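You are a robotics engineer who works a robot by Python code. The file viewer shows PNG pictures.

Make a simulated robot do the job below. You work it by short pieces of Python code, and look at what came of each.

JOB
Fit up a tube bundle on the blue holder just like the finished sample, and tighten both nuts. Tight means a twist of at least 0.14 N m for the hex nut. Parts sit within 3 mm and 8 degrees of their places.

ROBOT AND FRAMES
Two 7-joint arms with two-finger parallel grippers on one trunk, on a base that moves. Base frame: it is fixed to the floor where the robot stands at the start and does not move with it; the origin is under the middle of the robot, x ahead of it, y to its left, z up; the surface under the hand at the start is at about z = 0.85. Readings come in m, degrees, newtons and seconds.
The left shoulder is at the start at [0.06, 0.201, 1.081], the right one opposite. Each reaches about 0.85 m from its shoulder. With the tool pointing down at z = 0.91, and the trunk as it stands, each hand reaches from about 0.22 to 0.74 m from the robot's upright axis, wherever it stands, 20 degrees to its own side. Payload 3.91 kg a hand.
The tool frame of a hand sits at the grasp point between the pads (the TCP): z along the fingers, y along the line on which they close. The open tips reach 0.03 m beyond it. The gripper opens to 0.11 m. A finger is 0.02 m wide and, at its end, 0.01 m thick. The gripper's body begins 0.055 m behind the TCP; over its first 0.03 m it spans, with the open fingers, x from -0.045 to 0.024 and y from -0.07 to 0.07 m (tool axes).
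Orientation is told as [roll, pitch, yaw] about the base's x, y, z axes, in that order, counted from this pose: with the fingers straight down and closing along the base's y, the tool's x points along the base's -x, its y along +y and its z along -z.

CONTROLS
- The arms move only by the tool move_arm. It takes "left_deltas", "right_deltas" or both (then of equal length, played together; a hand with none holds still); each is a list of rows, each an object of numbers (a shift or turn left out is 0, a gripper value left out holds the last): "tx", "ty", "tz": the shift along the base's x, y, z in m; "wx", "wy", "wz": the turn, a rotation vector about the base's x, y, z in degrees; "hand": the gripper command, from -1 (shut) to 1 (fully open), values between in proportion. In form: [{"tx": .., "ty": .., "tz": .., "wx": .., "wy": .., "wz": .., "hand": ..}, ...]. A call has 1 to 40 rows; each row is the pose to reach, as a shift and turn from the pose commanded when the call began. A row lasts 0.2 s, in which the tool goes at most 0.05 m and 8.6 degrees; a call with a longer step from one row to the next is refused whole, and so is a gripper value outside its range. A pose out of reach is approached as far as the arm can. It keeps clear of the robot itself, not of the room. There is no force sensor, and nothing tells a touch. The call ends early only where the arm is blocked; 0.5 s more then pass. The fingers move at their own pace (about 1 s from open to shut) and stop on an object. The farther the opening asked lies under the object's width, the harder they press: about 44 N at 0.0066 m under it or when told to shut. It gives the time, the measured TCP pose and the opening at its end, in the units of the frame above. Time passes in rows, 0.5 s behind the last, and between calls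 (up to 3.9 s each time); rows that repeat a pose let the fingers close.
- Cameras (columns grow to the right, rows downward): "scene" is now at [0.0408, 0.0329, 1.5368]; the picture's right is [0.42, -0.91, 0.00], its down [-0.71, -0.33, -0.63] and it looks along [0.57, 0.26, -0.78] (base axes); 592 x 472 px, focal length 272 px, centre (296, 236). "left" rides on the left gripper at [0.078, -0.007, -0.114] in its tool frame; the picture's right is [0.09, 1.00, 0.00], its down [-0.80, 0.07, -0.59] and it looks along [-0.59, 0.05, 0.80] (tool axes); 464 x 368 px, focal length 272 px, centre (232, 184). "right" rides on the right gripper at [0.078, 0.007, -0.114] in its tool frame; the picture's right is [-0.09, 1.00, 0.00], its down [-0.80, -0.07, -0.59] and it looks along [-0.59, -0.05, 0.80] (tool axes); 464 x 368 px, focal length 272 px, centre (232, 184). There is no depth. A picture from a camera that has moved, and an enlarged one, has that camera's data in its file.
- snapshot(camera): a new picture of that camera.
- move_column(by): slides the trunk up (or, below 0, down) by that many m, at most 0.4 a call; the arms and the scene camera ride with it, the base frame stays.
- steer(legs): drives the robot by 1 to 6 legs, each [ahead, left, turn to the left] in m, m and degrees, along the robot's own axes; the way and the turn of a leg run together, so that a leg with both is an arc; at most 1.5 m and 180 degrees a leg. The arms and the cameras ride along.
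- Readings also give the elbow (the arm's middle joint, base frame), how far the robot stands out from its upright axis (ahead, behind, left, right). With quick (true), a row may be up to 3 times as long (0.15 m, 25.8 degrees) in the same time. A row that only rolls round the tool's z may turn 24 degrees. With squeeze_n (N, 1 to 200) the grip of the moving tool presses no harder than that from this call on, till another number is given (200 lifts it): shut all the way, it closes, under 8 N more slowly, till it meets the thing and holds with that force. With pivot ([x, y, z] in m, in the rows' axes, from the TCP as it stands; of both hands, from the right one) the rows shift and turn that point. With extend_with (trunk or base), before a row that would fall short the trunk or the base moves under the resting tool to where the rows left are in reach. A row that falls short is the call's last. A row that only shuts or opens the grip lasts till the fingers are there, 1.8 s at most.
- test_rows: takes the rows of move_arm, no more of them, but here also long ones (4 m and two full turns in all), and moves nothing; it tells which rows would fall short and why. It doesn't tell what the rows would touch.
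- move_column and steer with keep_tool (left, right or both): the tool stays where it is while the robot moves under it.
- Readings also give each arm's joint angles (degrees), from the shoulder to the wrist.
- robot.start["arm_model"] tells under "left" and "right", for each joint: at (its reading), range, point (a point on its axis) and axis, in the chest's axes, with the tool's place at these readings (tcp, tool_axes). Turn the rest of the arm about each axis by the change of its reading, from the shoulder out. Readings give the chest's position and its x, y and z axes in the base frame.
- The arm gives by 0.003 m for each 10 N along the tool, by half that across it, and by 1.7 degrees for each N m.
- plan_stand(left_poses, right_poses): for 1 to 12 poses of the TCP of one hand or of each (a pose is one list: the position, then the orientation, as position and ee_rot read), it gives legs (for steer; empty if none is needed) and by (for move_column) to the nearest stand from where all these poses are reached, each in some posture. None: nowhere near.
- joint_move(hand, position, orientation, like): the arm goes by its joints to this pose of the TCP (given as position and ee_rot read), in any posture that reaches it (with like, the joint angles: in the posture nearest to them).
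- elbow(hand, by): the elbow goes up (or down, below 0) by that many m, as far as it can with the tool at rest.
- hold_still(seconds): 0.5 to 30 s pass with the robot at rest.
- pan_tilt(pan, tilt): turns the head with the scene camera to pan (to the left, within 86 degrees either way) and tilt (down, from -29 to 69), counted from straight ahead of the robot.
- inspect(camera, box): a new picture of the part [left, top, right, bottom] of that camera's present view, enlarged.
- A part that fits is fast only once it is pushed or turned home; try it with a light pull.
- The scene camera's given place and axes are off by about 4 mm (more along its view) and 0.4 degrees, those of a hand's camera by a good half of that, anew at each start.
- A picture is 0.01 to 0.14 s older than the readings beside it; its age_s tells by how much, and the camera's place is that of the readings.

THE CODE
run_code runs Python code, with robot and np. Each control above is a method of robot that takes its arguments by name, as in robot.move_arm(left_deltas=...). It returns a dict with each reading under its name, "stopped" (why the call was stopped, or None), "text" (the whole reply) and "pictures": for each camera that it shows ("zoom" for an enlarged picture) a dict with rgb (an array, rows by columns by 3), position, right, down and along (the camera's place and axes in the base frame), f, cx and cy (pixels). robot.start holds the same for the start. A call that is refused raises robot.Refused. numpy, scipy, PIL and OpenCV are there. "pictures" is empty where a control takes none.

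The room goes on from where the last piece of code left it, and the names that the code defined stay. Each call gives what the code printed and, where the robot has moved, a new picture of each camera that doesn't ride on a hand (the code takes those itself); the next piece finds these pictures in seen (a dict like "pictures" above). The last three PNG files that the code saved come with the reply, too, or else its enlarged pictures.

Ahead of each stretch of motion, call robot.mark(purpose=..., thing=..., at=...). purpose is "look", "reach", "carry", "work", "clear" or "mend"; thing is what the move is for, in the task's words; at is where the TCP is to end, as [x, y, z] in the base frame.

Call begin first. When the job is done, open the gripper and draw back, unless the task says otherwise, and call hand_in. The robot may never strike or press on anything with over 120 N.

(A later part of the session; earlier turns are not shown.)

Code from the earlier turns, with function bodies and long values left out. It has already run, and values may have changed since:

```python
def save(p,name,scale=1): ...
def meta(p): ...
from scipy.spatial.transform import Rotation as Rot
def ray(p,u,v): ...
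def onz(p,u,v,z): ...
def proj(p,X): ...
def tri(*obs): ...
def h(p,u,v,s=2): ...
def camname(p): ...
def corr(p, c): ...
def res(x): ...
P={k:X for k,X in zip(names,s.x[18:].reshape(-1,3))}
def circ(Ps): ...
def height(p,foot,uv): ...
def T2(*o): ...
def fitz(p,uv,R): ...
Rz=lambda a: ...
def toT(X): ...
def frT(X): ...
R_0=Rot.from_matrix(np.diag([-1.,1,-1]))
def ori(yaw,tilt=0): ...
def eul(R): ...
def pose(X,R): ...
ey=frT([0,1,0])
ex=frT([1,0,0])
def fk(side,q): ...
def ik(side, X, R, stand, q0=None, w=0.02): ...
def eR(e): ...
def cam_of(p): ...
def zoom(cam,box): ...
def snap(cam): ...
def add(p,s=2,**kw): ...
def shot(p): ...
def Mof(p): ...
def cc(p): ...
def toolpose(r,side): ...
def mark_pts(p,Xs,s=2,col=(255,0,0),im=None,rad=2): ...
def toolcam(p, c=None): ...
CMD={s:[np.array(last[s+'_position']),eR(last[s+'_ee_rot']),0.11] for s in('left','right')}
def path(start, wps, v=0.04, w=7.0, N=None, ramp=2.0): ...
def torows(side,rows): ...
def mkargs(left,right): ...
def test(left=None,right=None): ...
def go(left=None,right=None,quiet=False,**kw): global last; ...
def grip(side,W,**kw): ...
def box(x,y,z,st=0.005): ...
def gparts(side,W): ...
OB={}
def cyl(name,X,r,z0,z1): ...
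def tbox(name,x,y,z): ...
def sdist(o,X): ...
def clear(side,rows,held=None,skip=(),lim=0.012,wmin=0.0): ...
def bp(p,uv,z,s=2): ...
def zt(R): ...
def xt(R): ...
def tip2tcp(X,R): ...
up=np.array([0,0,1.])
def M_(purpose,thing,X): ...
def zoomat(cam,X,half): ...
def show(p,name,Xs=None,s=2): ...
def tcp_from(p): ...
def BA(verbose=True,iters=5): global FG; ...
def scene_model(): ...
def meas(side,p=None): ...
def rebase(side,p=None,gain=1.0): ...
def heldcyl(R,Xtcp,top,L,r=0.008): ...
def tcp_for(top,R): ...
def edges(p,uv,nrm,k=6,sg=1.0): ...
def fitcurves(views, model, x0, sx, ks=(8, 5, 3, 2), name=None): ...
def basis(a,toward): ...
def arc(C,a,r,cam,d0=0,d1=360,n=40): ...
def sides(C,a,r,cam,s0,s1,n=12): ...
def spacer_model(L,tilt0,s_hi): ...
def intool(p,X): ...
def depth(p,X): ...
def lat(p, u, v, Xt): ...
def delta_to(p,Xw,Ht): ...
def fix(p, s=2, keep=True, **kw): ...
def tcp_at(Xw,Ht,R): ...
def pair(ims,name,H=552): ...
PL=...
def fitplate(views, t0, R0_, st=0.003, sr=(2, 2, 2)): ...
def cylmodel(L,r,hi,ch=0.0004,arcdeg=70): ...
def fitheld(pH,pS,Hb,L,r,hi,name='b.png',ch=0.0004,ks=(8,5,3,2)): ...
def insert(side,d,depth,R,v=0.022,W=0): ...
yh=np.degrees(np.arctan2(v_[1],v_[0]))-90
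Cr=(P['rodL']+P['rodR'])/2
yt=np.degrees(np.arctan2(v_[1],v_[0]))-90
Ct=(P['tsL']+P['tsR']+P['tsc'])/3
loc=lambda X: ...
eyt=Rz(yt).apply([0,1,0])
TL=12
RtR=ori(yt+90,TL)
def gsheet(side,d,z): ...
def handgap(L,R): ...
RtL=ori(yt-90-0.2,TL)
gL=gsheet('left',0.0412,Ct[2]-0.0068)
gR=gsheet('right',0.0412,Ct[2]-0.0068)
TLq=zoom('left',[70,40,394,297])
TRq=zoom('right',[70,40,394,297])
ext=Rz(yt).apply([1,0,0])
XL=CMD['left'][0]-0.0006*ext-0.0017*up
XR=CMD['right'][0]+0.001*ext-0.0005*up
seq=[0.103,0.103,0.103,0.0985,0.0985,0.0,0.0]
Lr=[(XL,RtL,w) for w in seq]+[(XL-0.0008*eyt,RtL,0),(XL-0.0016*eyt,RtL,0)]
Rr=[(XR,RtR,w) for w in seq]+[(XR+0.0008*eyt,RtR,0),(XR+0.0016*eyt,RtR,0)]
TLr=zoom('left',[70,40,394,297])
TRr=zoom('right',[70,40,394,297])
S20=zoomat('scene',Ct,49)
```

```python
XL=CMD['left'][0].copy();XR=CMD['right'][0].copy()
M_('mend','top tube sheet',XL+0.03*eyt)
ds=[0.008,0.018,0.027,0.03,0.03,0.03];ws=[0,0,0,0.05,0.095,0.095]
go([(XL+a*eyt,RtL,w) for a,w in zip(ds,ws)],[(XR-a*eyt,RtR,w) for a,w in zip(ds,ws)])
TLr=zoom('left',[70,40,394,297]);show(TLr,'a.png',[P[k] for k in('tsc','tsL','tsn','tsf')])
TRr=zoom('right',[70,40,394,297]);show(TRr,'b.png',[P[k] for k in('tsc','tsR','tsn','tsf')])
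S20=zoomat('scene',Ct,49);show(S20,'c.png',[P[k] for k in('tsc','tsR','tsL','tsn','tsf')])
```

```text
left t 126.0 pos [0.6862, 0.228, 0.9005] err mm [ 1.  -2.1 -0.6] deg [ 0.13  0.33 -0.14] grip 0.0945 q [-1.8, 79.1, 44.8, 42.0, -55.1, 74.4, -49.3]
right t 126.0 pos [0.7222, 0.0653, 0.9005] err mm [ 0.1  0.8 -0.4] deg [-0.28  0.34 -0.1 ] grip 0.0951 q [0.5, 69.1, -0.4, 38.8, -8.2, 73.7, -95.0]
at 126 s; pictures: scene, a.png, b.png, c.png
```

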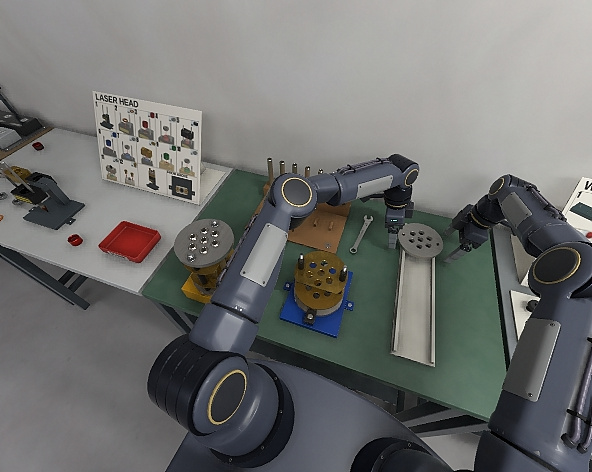

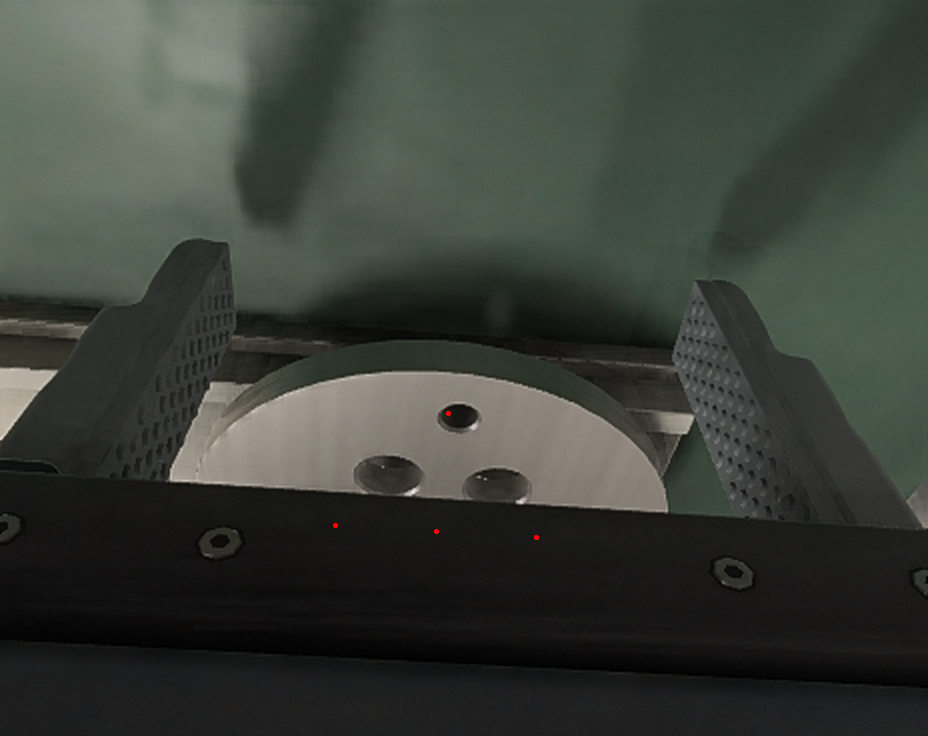

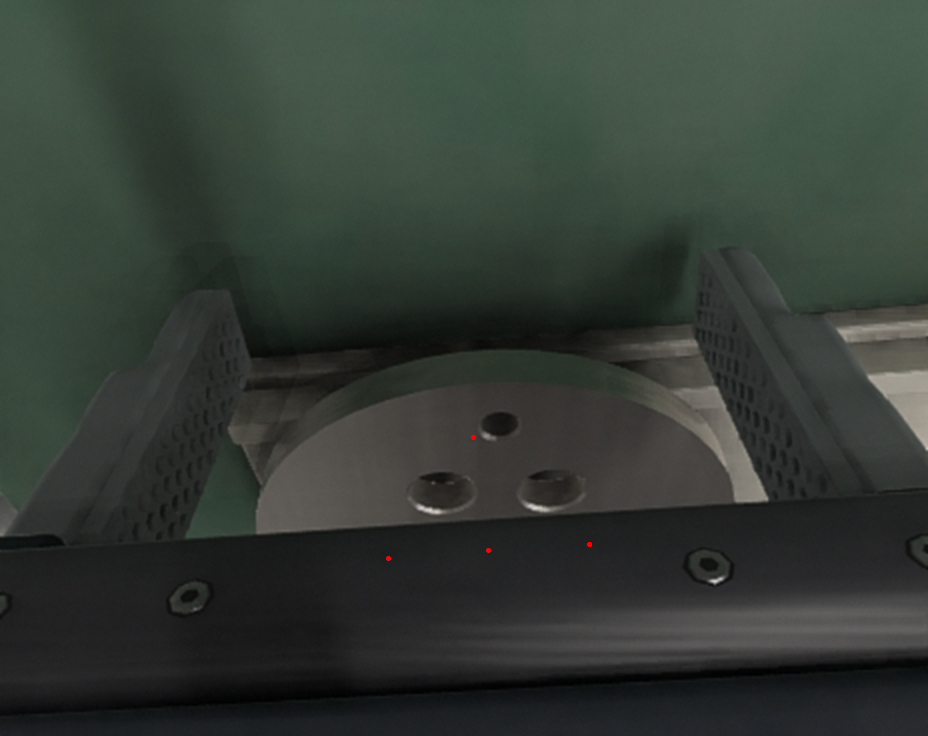

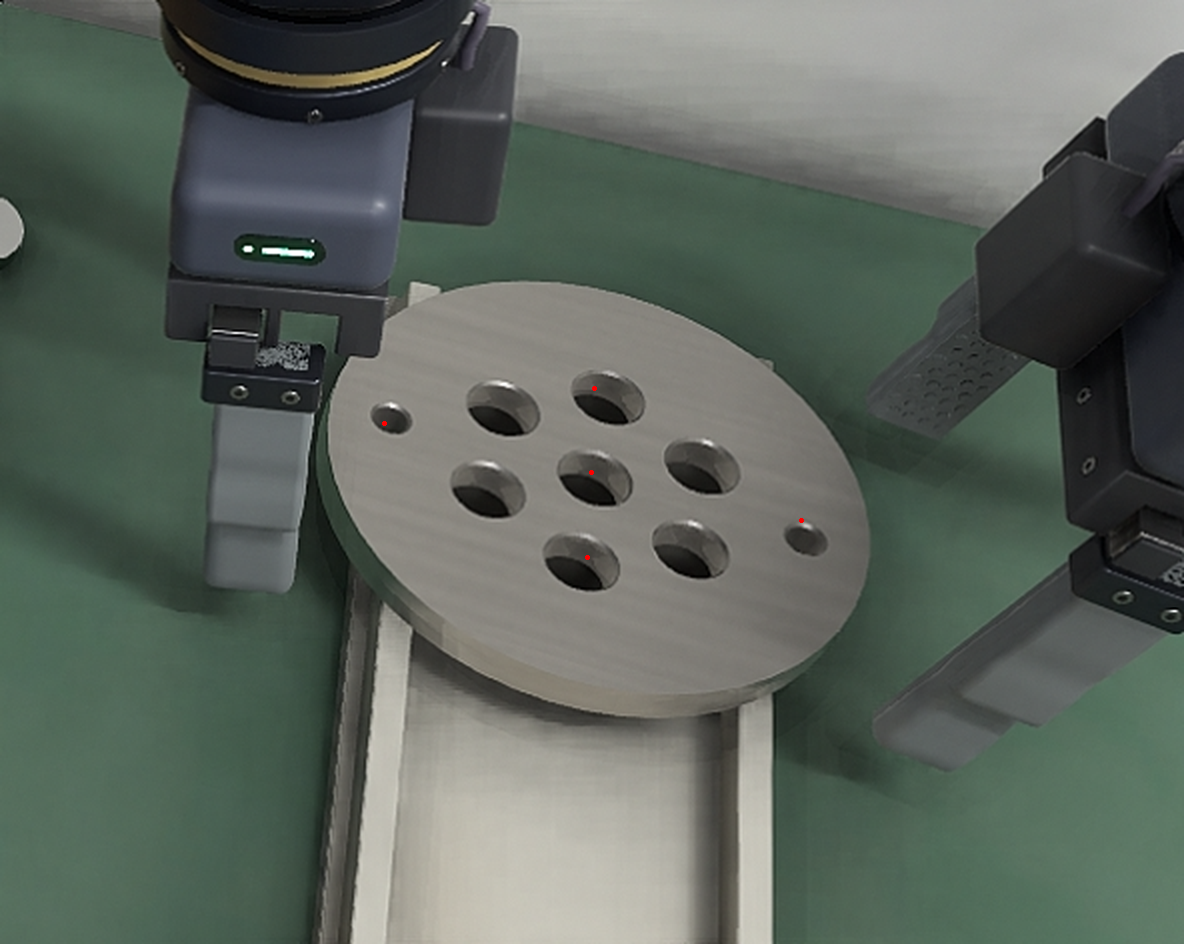

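```python
Ct_old,yt_old=Ct.copy(),yt
osc=dict(L=(391,417.5),R=(805,538),c=(594.5,477),f=(607.5,397),n=(581.5,561),fL=(503,407),nL=(488,488.5),fR=(702,465),nR=(691,548))
W_=np.array([bp(S20,[uv],Ct[2])[0] for uv in osc.values()]);Q_=np.array([list(PL[k])+[0] for k in osc])
a_=W_-W_.mean(0);ang=np.degrees(np.arctan2((Q_[:,0]*a_[:,1]-Q_[:,1]*a_[:,0]).sum(),(Q_[:,:2]*a_[:,:2]).sum()))
C2=W_.mean(0);print(ang,loc(C2),np.abs(a_-Rz(ang).apply(Q_)).max()*1000)
for k in PL: P['u'+k]=C2+Rz(ang).apply(list(PL[k])+[0])
fix(TLr,keep=False,uL=(459,418),unL=(389.5,476));fix(TRr,keep=False,uR=(499.5,426),ufR=(441.5,493.5),unR=(551.5,490.5))
rebase('left',TLr);rebase('right',TRr)
Ct=C2
for s,p in(('left',TLr),('right',TRr)):
    T,R=meas(s,p);print(s,[loc(T+(R*R_0).apply([-.01,y,.03])) for y in(-.0475,.0475)])
```

```text
8.27512093349447 [-1.3 -0.9  0. ] 0.3649293022444621
fix [ 0.35 -0.08 -0.28 -0.08  0.02 -0.01] res 0.5
fix [-0.36  1.81 -0.29 -0.21 -0.07  0.02] res 0.3
left settled err [ 1.1 -2.5 -0. ] deg [ 0.06  0.3  -0.15] total [ 1.6 -4.3  1.7]
right settled err [ 0.5  0.8 -0.9] deg [-0.1   0.26 -0.06] total [-1.3  0.8  0.6]
left [array([-45.3,  67.5,  -6.5]), array([49.7, 66.9, -7. ])]
right [array([ 48.7, -67.1,  -8. ]), array([-46.3, -67. ,  -7.5])]
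at 126 s; pictures: none, as the robot has not moved
```

```python
TL=15;RtL=ori(yt-90,TL);RtR=ori(yt+90,TL)
zc=Ct[2]-0.0145
def sheetrows(side):
    R=RtL if side=='left' else RtR
    a=path(CMD[side],[(gsheet(side,0.060,zc),R,0.08),(gsheet(side,0.052,zc),R,0.08)],N=5)
    return a+[(gsheet(side,d_,zc),R,0.08) for d_ in(0.050,0.0478,0.0455,0.0432,0.0412)]
Lr=sheetrows('left');Rr=sheetrows('right')
M_('reach','top tube sheet',gsheet('left',0.0503,zc))
go(Lr,Rr)
TLs=zoom('left',[70,40,394,297]);show(TLs,'a.png',[P[k] for k in('uc','uL','unL','ufL')])
TRs=zoom('right',[70,40,394,297]);show(TRs,'b.png',[P[k] for k in('uc','uR','unR','ufR')])
S21=zoomat('scene',Ct,49);show(S21,'c.png',[P[k] for k in('uc','uR','uL','un','uf')],s=1)
```

```text
left t 128.4 pos [0.6879, 0.2108, 0.8923] err mm [-1.6  7.7 -0. ] deg [0.95 0.32 0.2 ] grip 0.0812 q [-2.6, 80.8, 45.1, 41.1, -54.3, 72.2, -48.8]
right t 128.4 pos [0.7181, 0.0804, 0.8941] err mm [ 2.3 -8.5  1.8] deg [-0.98 -0.22 -0.28] grip 0.081 q [0.4, 69.3, 0.7, 40.5, -7.3, 71.9, -94.4]
at 128 s; pictures: scene, a.png, b.png, c.png
```

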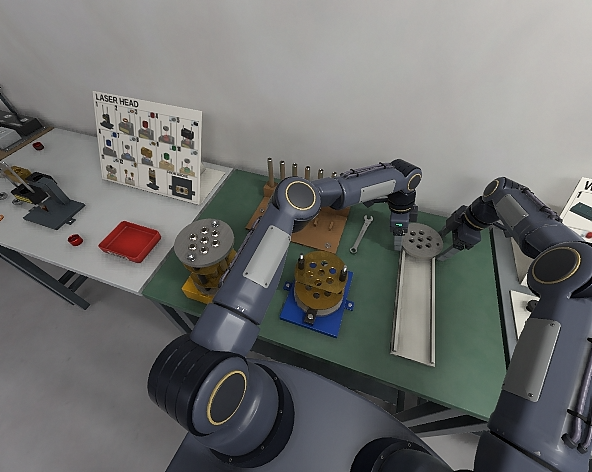

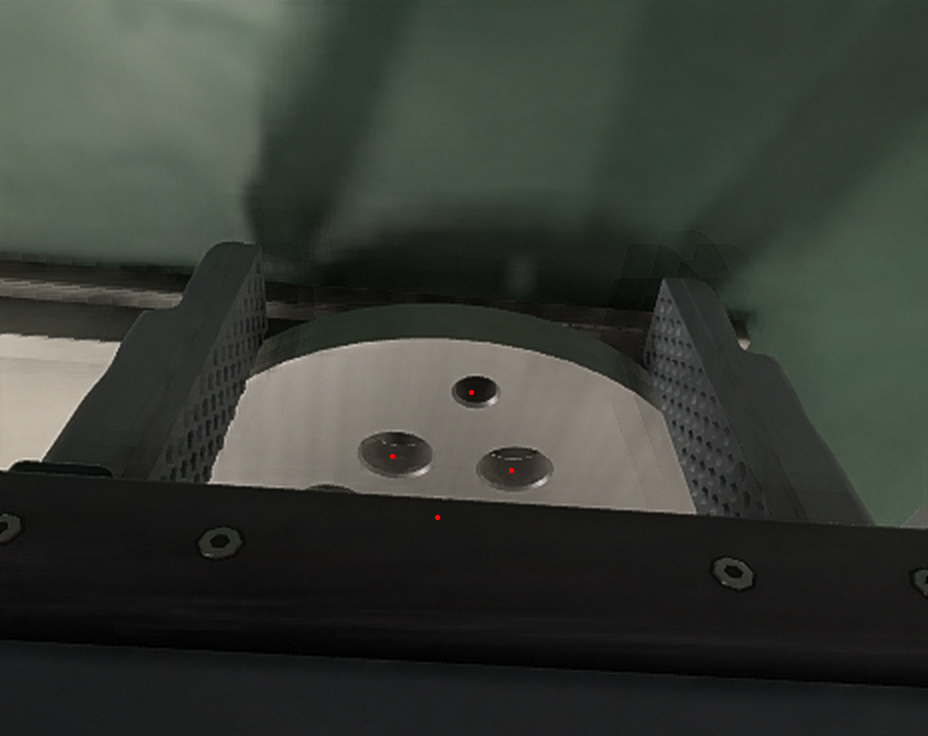

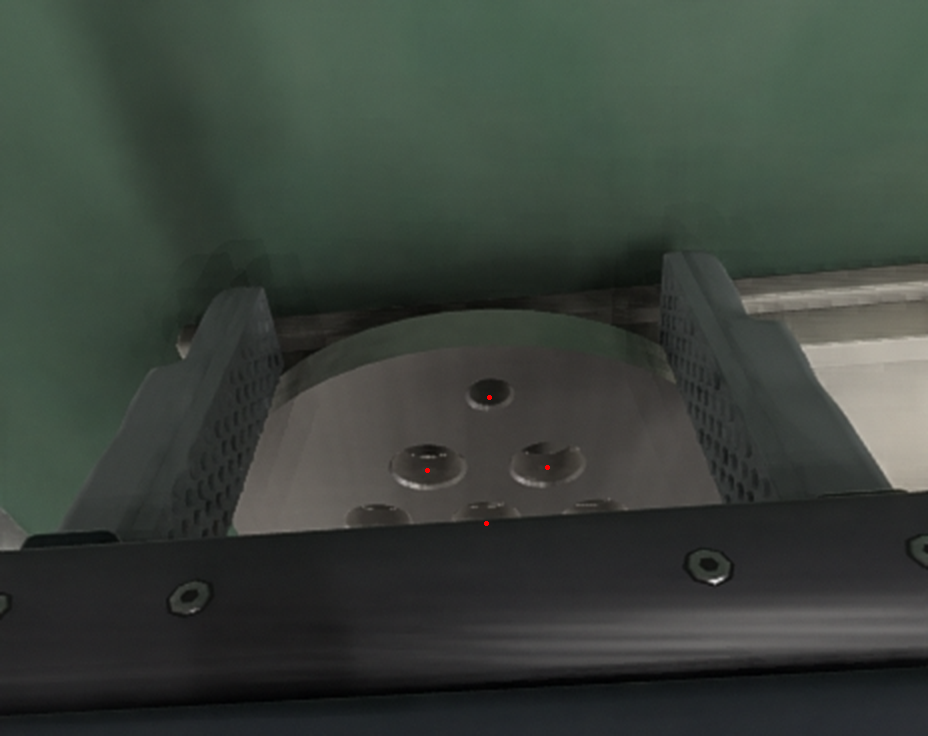

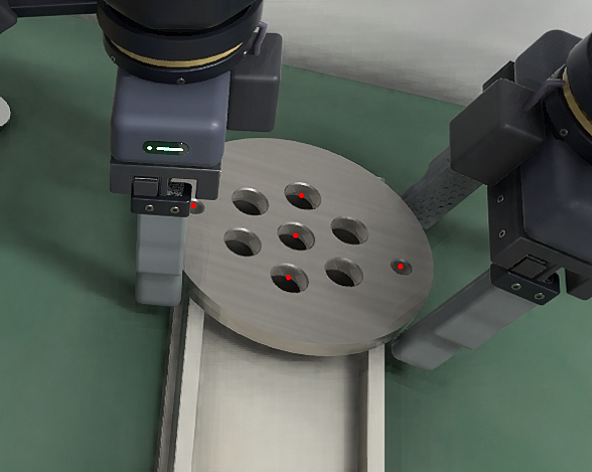

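```python
def both(wps,C0,**kw):
    # wps: poses of the sheet's centre (pos, turn from now, _, radius, speed)
    rows=path((C0,Rot.identity(),0),wps,**kw)
    return [[(X+R.apply(CMD[s][0]-C0),R*CMD[s][1],CMD[s][2]) for X,R,_ in rows] for s in('left','right')]
I_=Rot.identity()
M_('carry','top tube sheet',Cr*[1,1,0]+0.066*ey+[0,0,1.026])
Lr,Rr=both([(Ct+0.012*up,I_)],Ct,v=0.005)
go(Lr,Rr)
TLt=zoom('left',[70,40,394,297]);TRt=zoom('right',[70,40,394,297])
S22=zoomat('scene',Ct,49)
pair([TLs,TLt],'a.png',480);pair([TRs,TRt],'b.png',480);show(S22,'c.png',[P[k]+0.012*up for k in('uc','uR','uL','un','uf')],s=1)
```

```text
left t 129.7 pos [0.6869, 0.2109, 0.9012] err mm [-2.6  7.8 -3.1] deg [1.22 0.48 0.17] grip 0.0812 q [-2.8, 79.7, 45.0, 41.6, -54.0, 73.0, -48.4]
right t 129.7 pos [0.7177, 0.0818, 0.9025] err mm [ 1.9 -7.1 -1.8] deg [-1.29 -0.2  -0.15] grip 0.0811 q [-0.1, 68.3, 0.6, 40.8, -7.5, 72.6, -94.0]
at 130 s; pictures: scene, a.png, b.png, c.png
```

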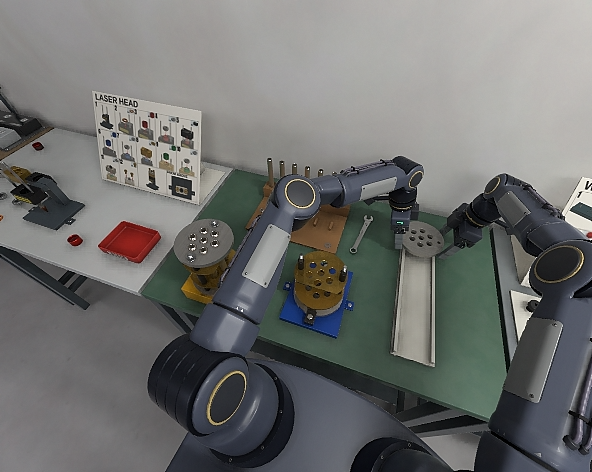

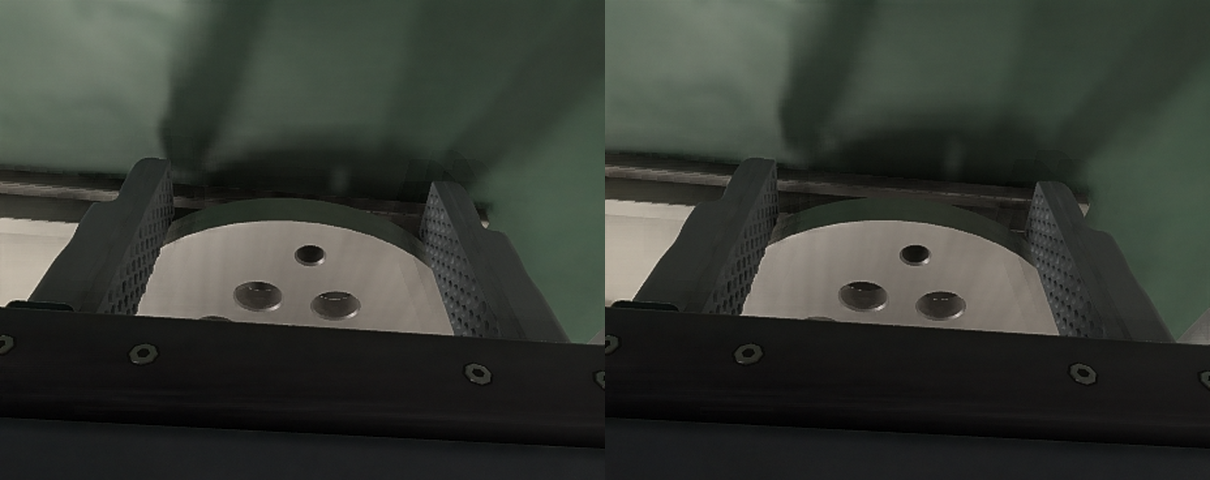

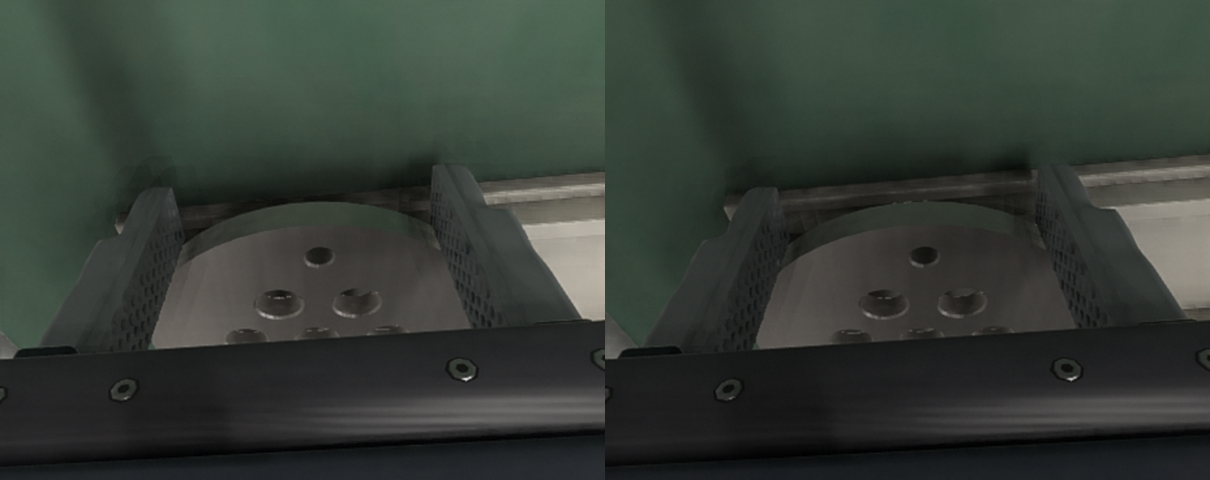

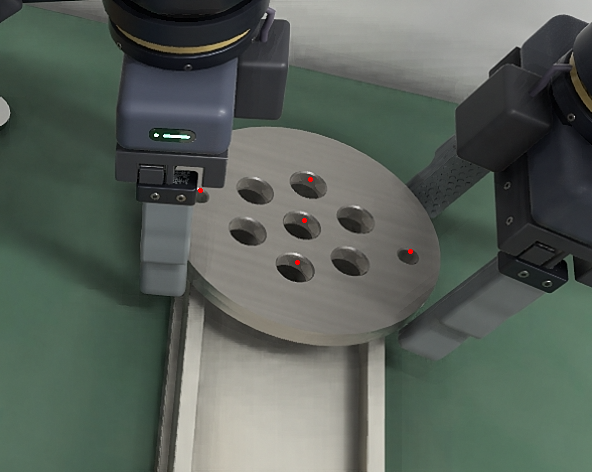

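```python
C0_=Ct+0.012*up
dyaw=yh-ang;print(dyaw)
Ch=Cr+(0.010+0.012+0.002)*up
wps=[(C0_+0.06*up-0.01*ex,I_,0,0.04,0.016),(frT([0.60,0.07,1.06]),Rz(dyaw*0.5),0,0.09,0.022),(Ch+0.022*up,Rz(dyaw),0,0.022,0.022),(Ch,Rz(dyaw),0,0,0.008)]
Lr,Rr=both(wps,C0_,ramp=3)
def addpre(Lr,Rr,a,n=3):
    oL=[];oR=[]
    for i,(l,r_) in enumerate(zip(Lr,Rr)):
        e=l[0]-r_[0];e[2]=0;e/=np.linalg.norm(e);k=a*min(1,(i+1)/n);oL.append((l[0]-k*e,l[1],l[2]));oR.append((r_[0]+k*e,r_[1],r_[2]))
    return oL,oR
Lr,Rr=addpre(Lr,Rr,0.001)
OB.pop('tsheet',None)
a=np.linspace(0,6.283,60);disc=np.vstack([np.c_[r_*np.cos(a),r_*np.sin(a),np.full(60,z)] for r_ in(.065,.05,.03) for z in(0,-.01)])
heldT=(CMD['right'][1]*R_0).inv().apply(C0_+disc-0.003*up-CMD['right'][0])
clear('left',Lr,lim=0.04);clear('right',Rr,heldT,lim=0.02)
dn=[[(r_[-1][0]-z*up,r_[-1][1],r_[-1][2]) for z in(0.02,0.04)] for r_ in(Lr,Rr)]
test(Lr+dn[0],Rr+dn[1])
```

```text
3.345243539003725
left 27 rows; near: {('fingers', 'table'): (np.float64(19.6), 1), ('fingers', 'rack'): (np.float64(16.9), 1), ('fingers', 'rodR'): (np.float64(28.5), 18), ('fingers', 'rodL'): (np.float64(32.4), 27)}
right 27 rows; near: {('fingers', 'table'): (np.float64(19.6), 1), ('fingers', 'rack'): (np.float64(14.2), 1), ('held', 'rodL'): (np.float64(11.0), 27), ('held', 'rodR'): (np.float64(11.0), 27)}
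every row is in reach
at 130 s; pictures: scene
```

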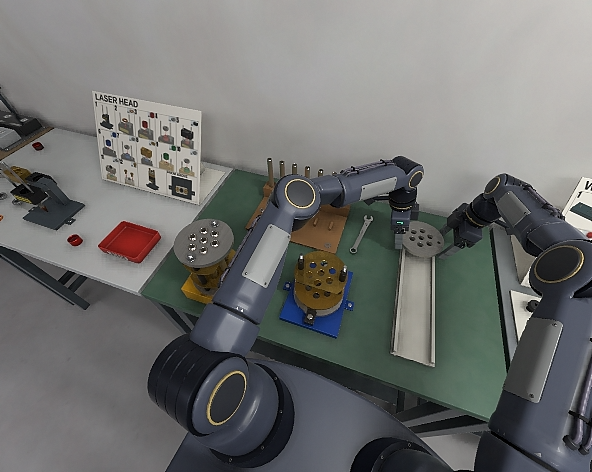

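```python
go(Lr,Rr)
TLu=zoom('left',[70,0,394,257]);show(TLu,'a.png',[P['rodL']]);TRu=zoom('right',[70,0,394,257]);show(TRu,'b.png',[P['rodR']])
S23=zoomat('scene',Cr-0.01*up,55);show(S23,'c.png',[P[k] for k in('rodL','rodR','scrL','scrR','hexnear')])
```

```text
left t 135.4 pos [0.3776, 0.3959, 1.0615] err mm [-1.5 10.2 -1.3] deg [0.97 0.59 0.1 ] grip 0.0816 q [65.5, 14.5, 80.9, 116.5, -23.9, 62.7, -53.4]
right t 135.4 pos [0.4134, 0.2663, 1.0599] err mm [ 1.9 -8.8 -2.9] deg [-1.52 -0.13 -0.55] grip 0.0812 q [-34.3, 31.2, 5.2, 96.9, -7.4, 58.5, -56.3]
at 135 s; pictures: scene, a.png, b.png, c.png
```

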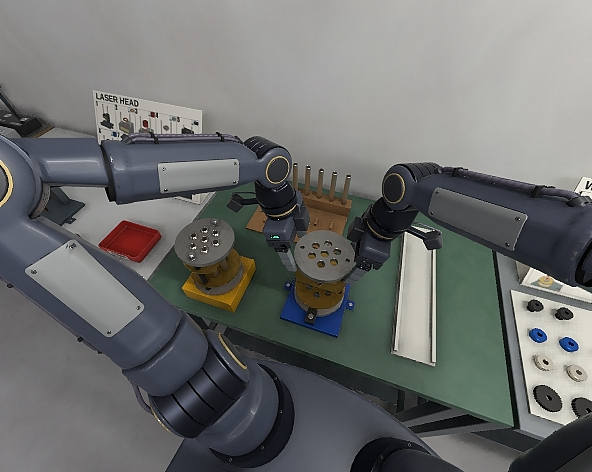

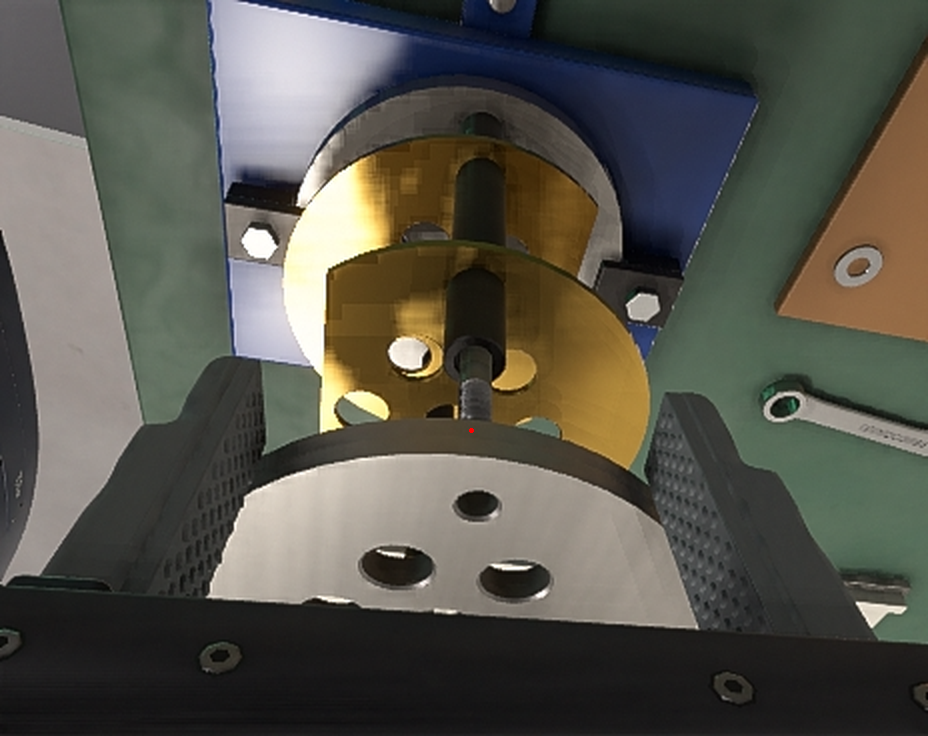

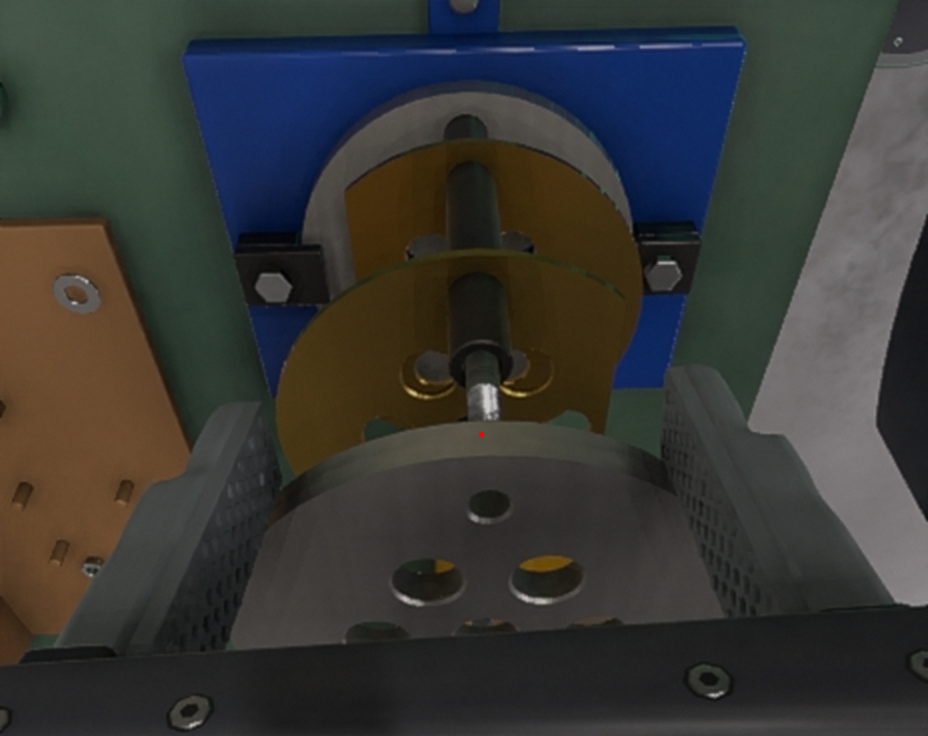

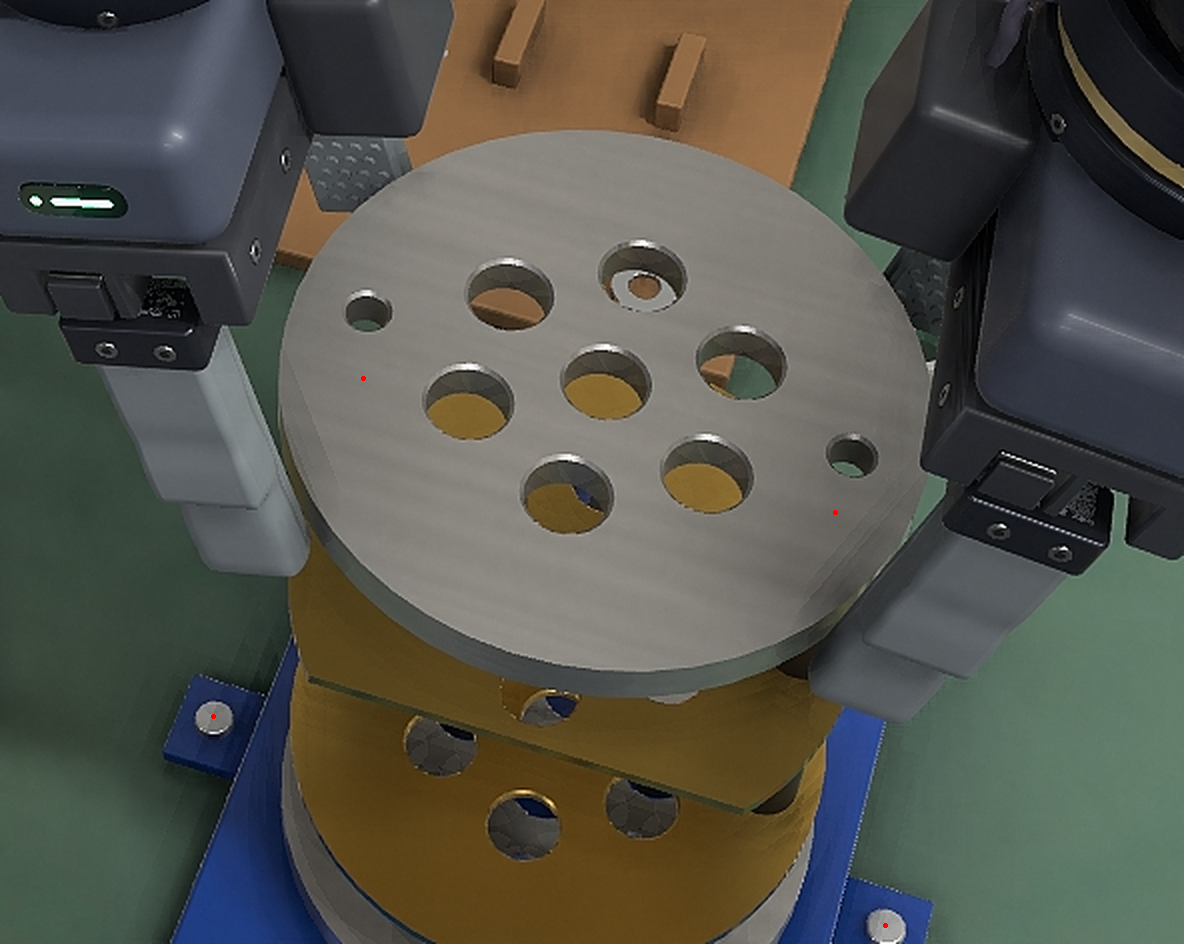

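```python
def axis_fix(p,base,u,v,s=2,**kw):
    zs=np.linspace(0.9,1.05,1501);Q=np.c_[np.tile(base[:2],(len(zs),1)),zs];uv=proj(cc(p),Q)
    P['_ax']=Q[np.argmin(np.abs(uv[:,1]-v/s))];fix(p,s=s,keep=False,_ax=(u,v),**kw)
fix(S23,scrL=(213.5,717),scrR=(886,926.5),w1=(643.5,287))
fix(TLu,hexnear=(260,241),hexfar=(643.5,307),w1=(857.5,266.5));axis_fix(TLu,P['rodL'],475.5,410)
fix(TRu,hexfar=(273,287.5),hexnear=(663.5,275),w1=(77,293.5));axis_fix(TRu,P['rodR'],484.5,410)
osc=dict(L=(368.5,311),R=(852.5,455),c=(606,381),f=(642.5,275.5),n=(567.5,493),fL=(509.5,293),nL=(468.5,400.5),fR=(741.5,362),nR=(707,473))
oL=dict(L=(477.5,505.5),nL=(397.5,567.5),fL=(515.5,581));oR=dict(R=(489,507),fR=(428,581.5),nR=(546.5,579))
def report(t,Rw): print(toT(t-Cr)*1000,eul(Rz(-yh)*Rw),[(toT(P['rod'+k]-t-Rw.apply(list(PL[k])+[-0.01]))*1000).round(2) for k in 'LR'])
t,Rw=fitplate([(cc(S23),osc),(cc(TLu),oL),(cc(TRu),oR)],Ch,Rz(yh));report(t,Rw)
```

```text
fix [-0.04  0.02 -0.08  0.14  0.08 -0.01] res 0.5
fix [-0.59  0.14 -1.06 -0.12 -0.02 -0.55] res 1.2
fix [-0.67  0.16 -1.08 -0.11  0.06 -0.51] res 1.2
fix [-1.22 -0.33 -1.38 -0.06 -0.72  0.09] res 1.0
fix [-1.04 -0.29 -1.47 -0.05 -0.92  0.  ] res 1.1
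plate res 1.8 turn [ 1.05  0.81 -0.3 ]
[ 0.8663  0.0071 21.6126] [ 1.1894  0.5825 -0.2907] [array([ -1.03,  -0.25, -12.65]), array([ -0.5 ,  -0.18, -10.58])]
at 135 s; pictures: none, as the robot has not moved
```

```python
Rc=Rz(yh)*Rw.inv()
Lr,Rr=both([(t+frT([-0.0006,0.0001,-0.0086]),Rc)],t,N=3,ramp=1)
go(Lr,Rr)
TLu=zoom('left',[70,0,394,257]);show(TLu,'a.png',[P['rodL']]);TRu=zoom('right',[70,0,394,257]);show(TRu,'b.png',[P['rodR']])
S24=zoomat('scene',Cr-0.01*up,55);show(S24,'c.png',[P[k] for k in('rodL','rodR','scrL','scrR','hexnear')])
```

```text
left t 136.3 pos [0.3748, 0.3945, 1.0506] err mm [-3.2  8.7 -2.4] deg [1.24 0.87 0.48] grip 0.0816 q [66.2, 15.0, 80.3, 118.3, -24.4, 59.9, -53.3]
right t 136.3 pos [0.4133, 0.2673, 1.0533] err mm [ 2.3 -8.1 -2.2] deg [-1.64  0.01 -0.23] grip 0.0812 q [-35.1, 32.1, 4.8, 97.3, -8.7, 57.8, -55.8]
at 136 s; pictures: scene, a.png, b.png, c.png
```

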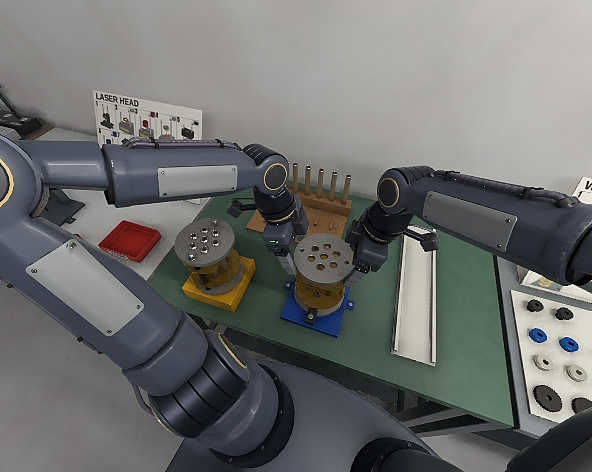

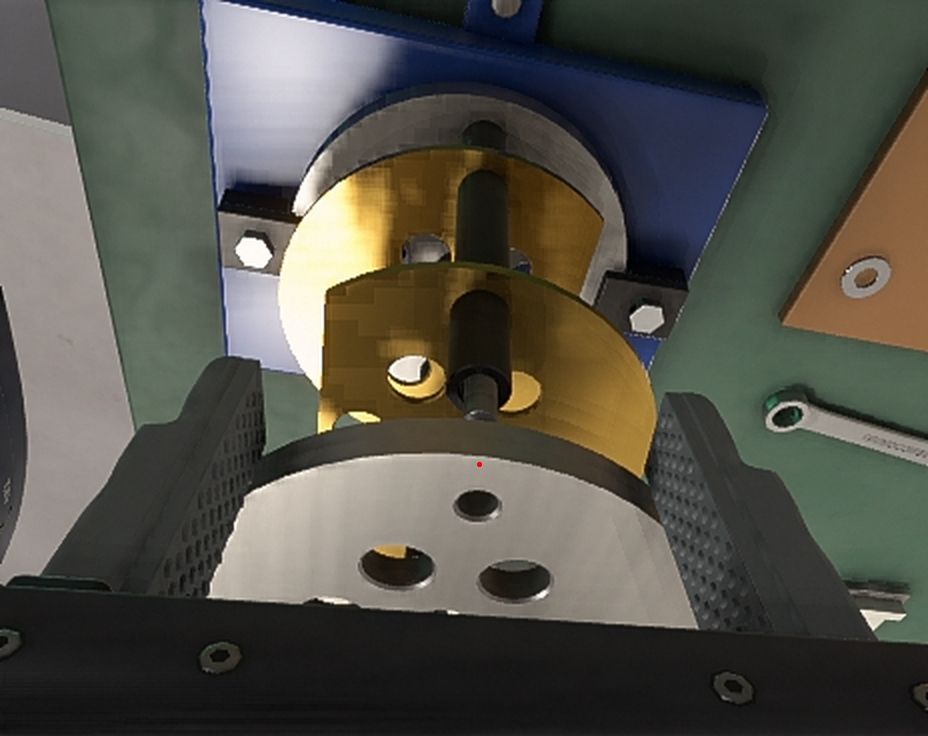

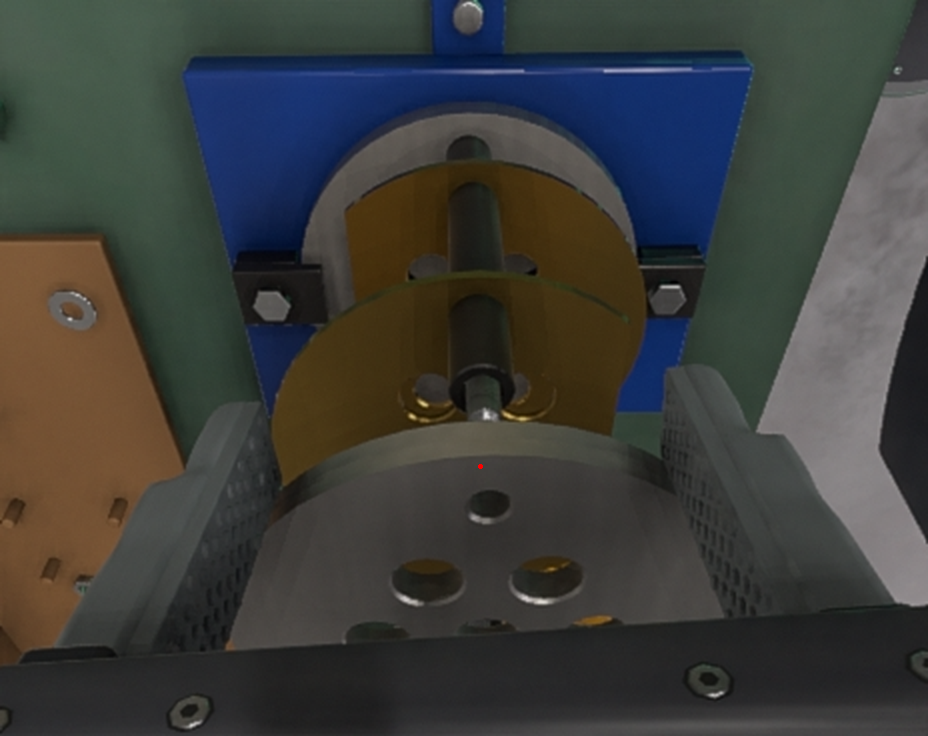

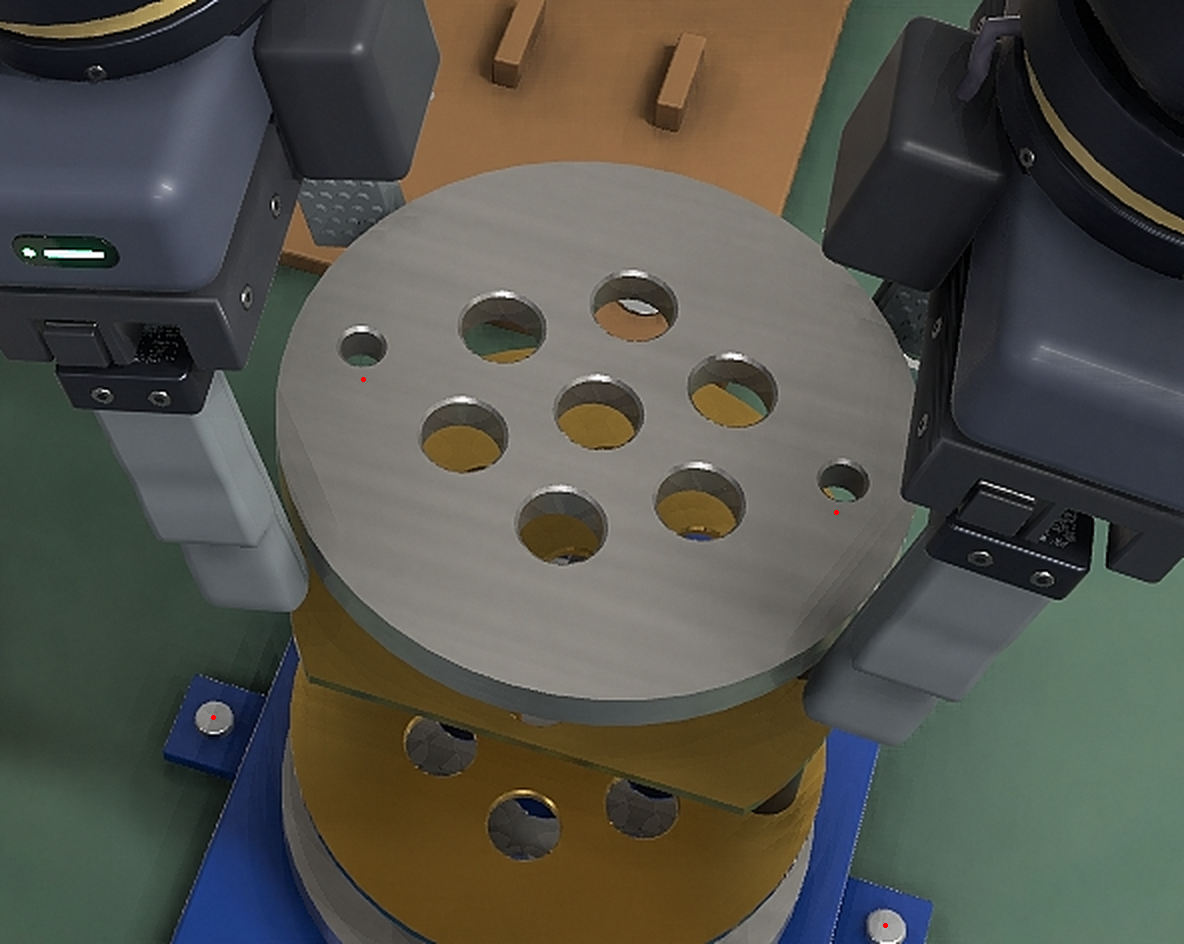

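```python
fix(S24,scrL=(213.5,717),scrR=(886,926.5))
fix(TLu,hexnear=(254,250),hexfar=(646.5,318.5),w1=(865.5,277));axis_fix(TLu,P['rodL'],481,410)
fix(TRu,hexfar=(271,305.5),hexnear=(667,299),w1=(72.5,310.5),scrR=(468,17));axis_fix(TRu,P['rodR'],483.5,410)
osc=dict(L=(363,345),R=(843,480),c=(599,411.5),f=(634,305),n=(561,524.5),fL=(502,326),nL=(463.5,433.5),fR=(732.5,389),nR=(699.5,500.5))
t,Rw=fitplate([(cc(S24),osc),(cc(TLu),oL),(cc(TRu),oR)],Cr+0.013*up,Rz(yh));report(t,Rw)
```

```text
fix [ 0.02  0.06  0.13 -0.05 -0.01 -0.11] res 0.2
fix [-0.17 -0.14  0.1   0.01  0.21 -0.67] res 1.4
fix [-0.21 -0.12  0.09  0.03  0.26 -0.65] res 1.4
fix [-1.08  0.83 -0.79 -0.23 -0.12 -0.25] res 0.8
fix [-1.17  0.83 -0.77 -0.23 -0.01 -0.17] res 0.7
plate res 1.6 turn [-0.04  0.05  0.21]
[-0.2258  0.4996 12.0986] [-0.0282  0.0566  0.2088] [array([ 0.42, -0.54, -2.07]), array([ 0.05, -0.45, -2.12])]
at 136 s; pictures: none, as the robot has not moved
```

```python
t1=t+frT([0.0002,-0.0003,0])
Lr,Rr=both([(t1-0.008*up,I_,0,0,0.003),(t1-0.0285*up,I_,0,0,0.006)],t,ramp=1)
go(Lr,Rr)
TLv=zoom('left',[70,0,394,257]);TRv=zoom('right',[70,0,394,257]);pair([TLv,TRv],'a.png',480)
zTop=P['c'][2]+0.136
S25=zoomat('scene',Cr-0.02*up,55);show(S25,'c.png',[P['rodL'],P['rodR']]+[np.r_[Cr[:2],zTop]+Rz(yh).apply(list(PL[k])+[0]) for k in PL])
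```

```text
left t 138.3 pos [0.3748, 0.3932, 1.0231] err mm [-3.5  7.6 -1.4] deg [1.1  0.63 0.33] grip 0.0817 q [61.7, 18.3, 74.6, 121.0, -29.0, 55.6, -50.7]
right t 138.3 pos [0.4134, 0.2675, 1.0257] err mm [ 2.2 -7.7 -1.3] deg [-1.44  0.07 -0.13] grip 0.0817 q [-34.2, 34.2, 4.4, 99.7, -9.2, 53.1, -56.3]
at 138 s; pictures: scene, a.png, c.png
```

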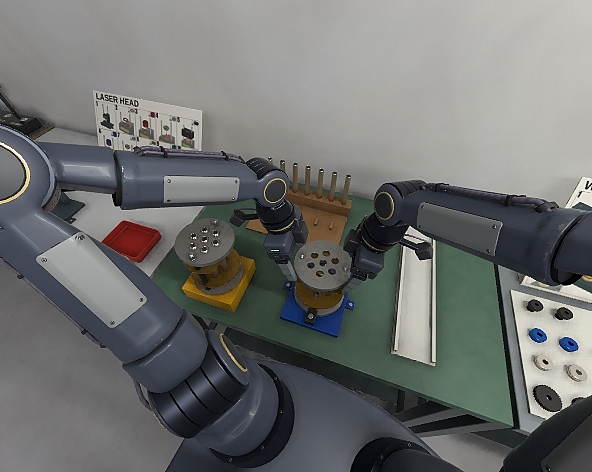

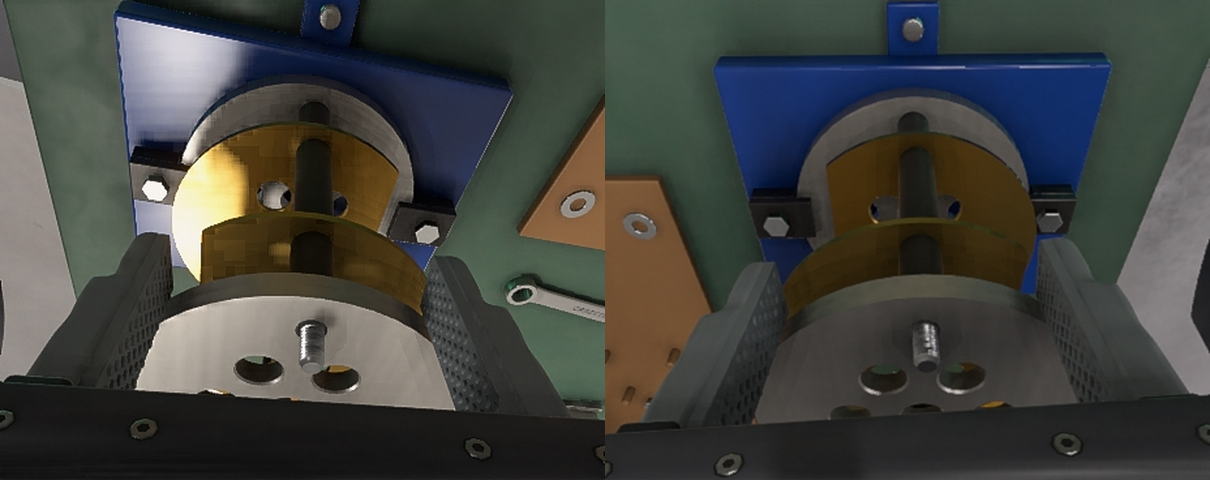

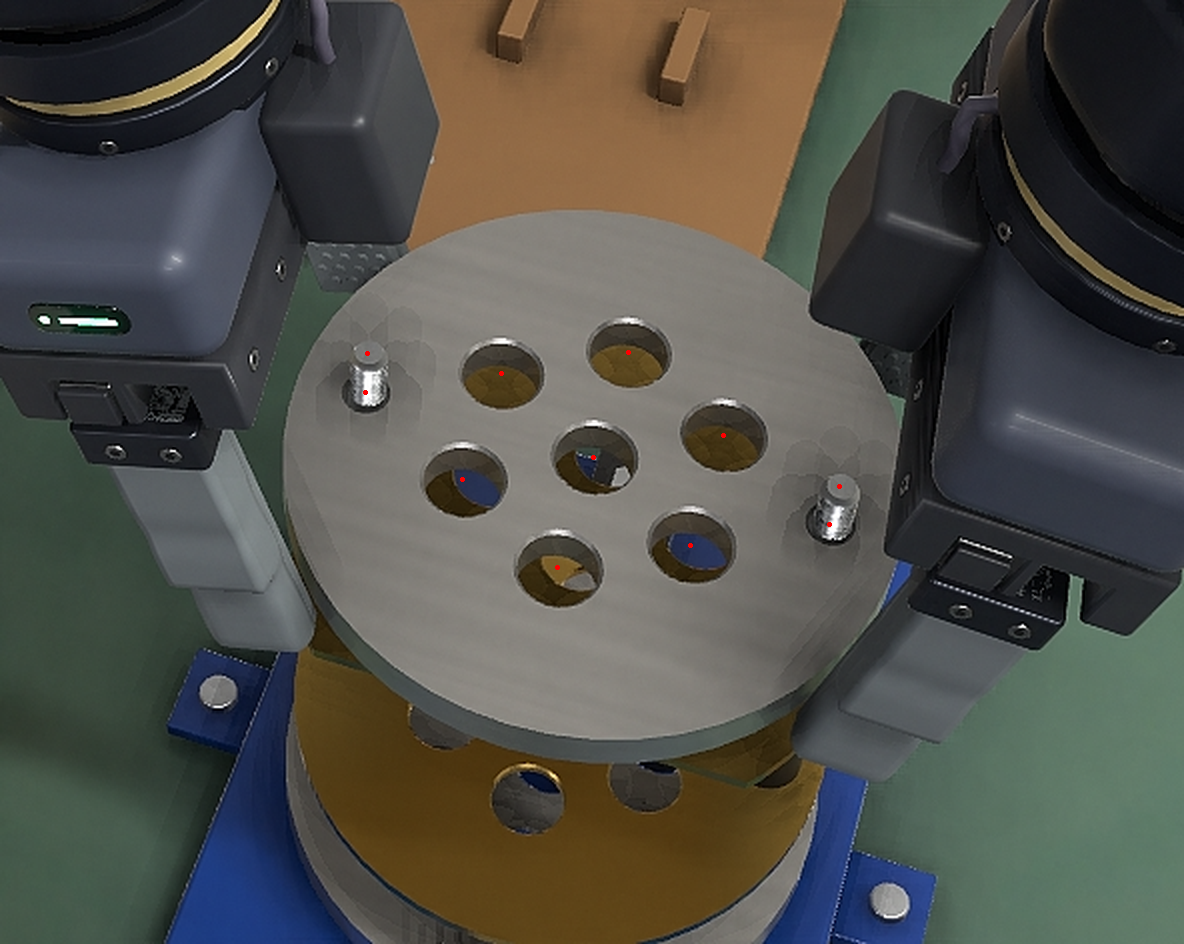

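```python
cyl('top',Cr,0.065,zTop-0.01,zTop)
eyh=Rz(yh).apply([0,1,0]);exh=Rz(yh).apply([1,0,0])
XL,RL_,_=CMD['left'];XR,RR_,_=CMD['right']
e_=XL-XR;e_[2]=0;e_/=np.linalg.norm(e_)
Rpark=ori(yh+90,50);park=frT([0.454,0.015,1.065])
relL=[(XL+a*e_,RL_,w) for a,w in((0.004,0.08),(0.010,0.08),(0.017,0.086))];relR=[(XR-a*e_,RR_,w) for a,w in((0.004,0.08),(0.010,0.08),(0.017,0.086))]
La=relL+path(relL[-1],[(XL+0.022*e_+0.012*up,RL_,0.086,0.01,0.015),(XL+0.024*e_+0.065*up,RL_,0.086)],ramp=1)
Ra=relR+path(relR[-1],[(XR-0.045*e_+0.015*up,RR_,0.1,0.02,0.025),(park,Rpark,0.11)],ramp=1.5)
clear('left',La,lim=0.04,skip=('top',));clear('right',Ra,lim=0.04,skip=('top',))
test(La,Ra)
```

```text
left 7 rows; near: {('fingers', 'rodL'): (np.float64(30.9), 1), ('fingers', 's2L'): (np.float64(37.5), 1), ('fingers', 'baf2'): (np.float64(22.3), 1), ('fingers', 's3L'): (np.float64(27.3), 2), ('cam', 'sample'): (np.float64(31.9), 3)}
right 12 rows; near: {('fingers', 'rodR'): (np.float64(32.0), 1), ('fingers', 's2R'): (np.float64(39.3), 1), ('fingers', 's3R'): (np.float64(28.0), 1), ('fingers', 'baf2'): (np.float64(24.8), 1)}
every row is in reach
at 138 s; pictures: scene
```

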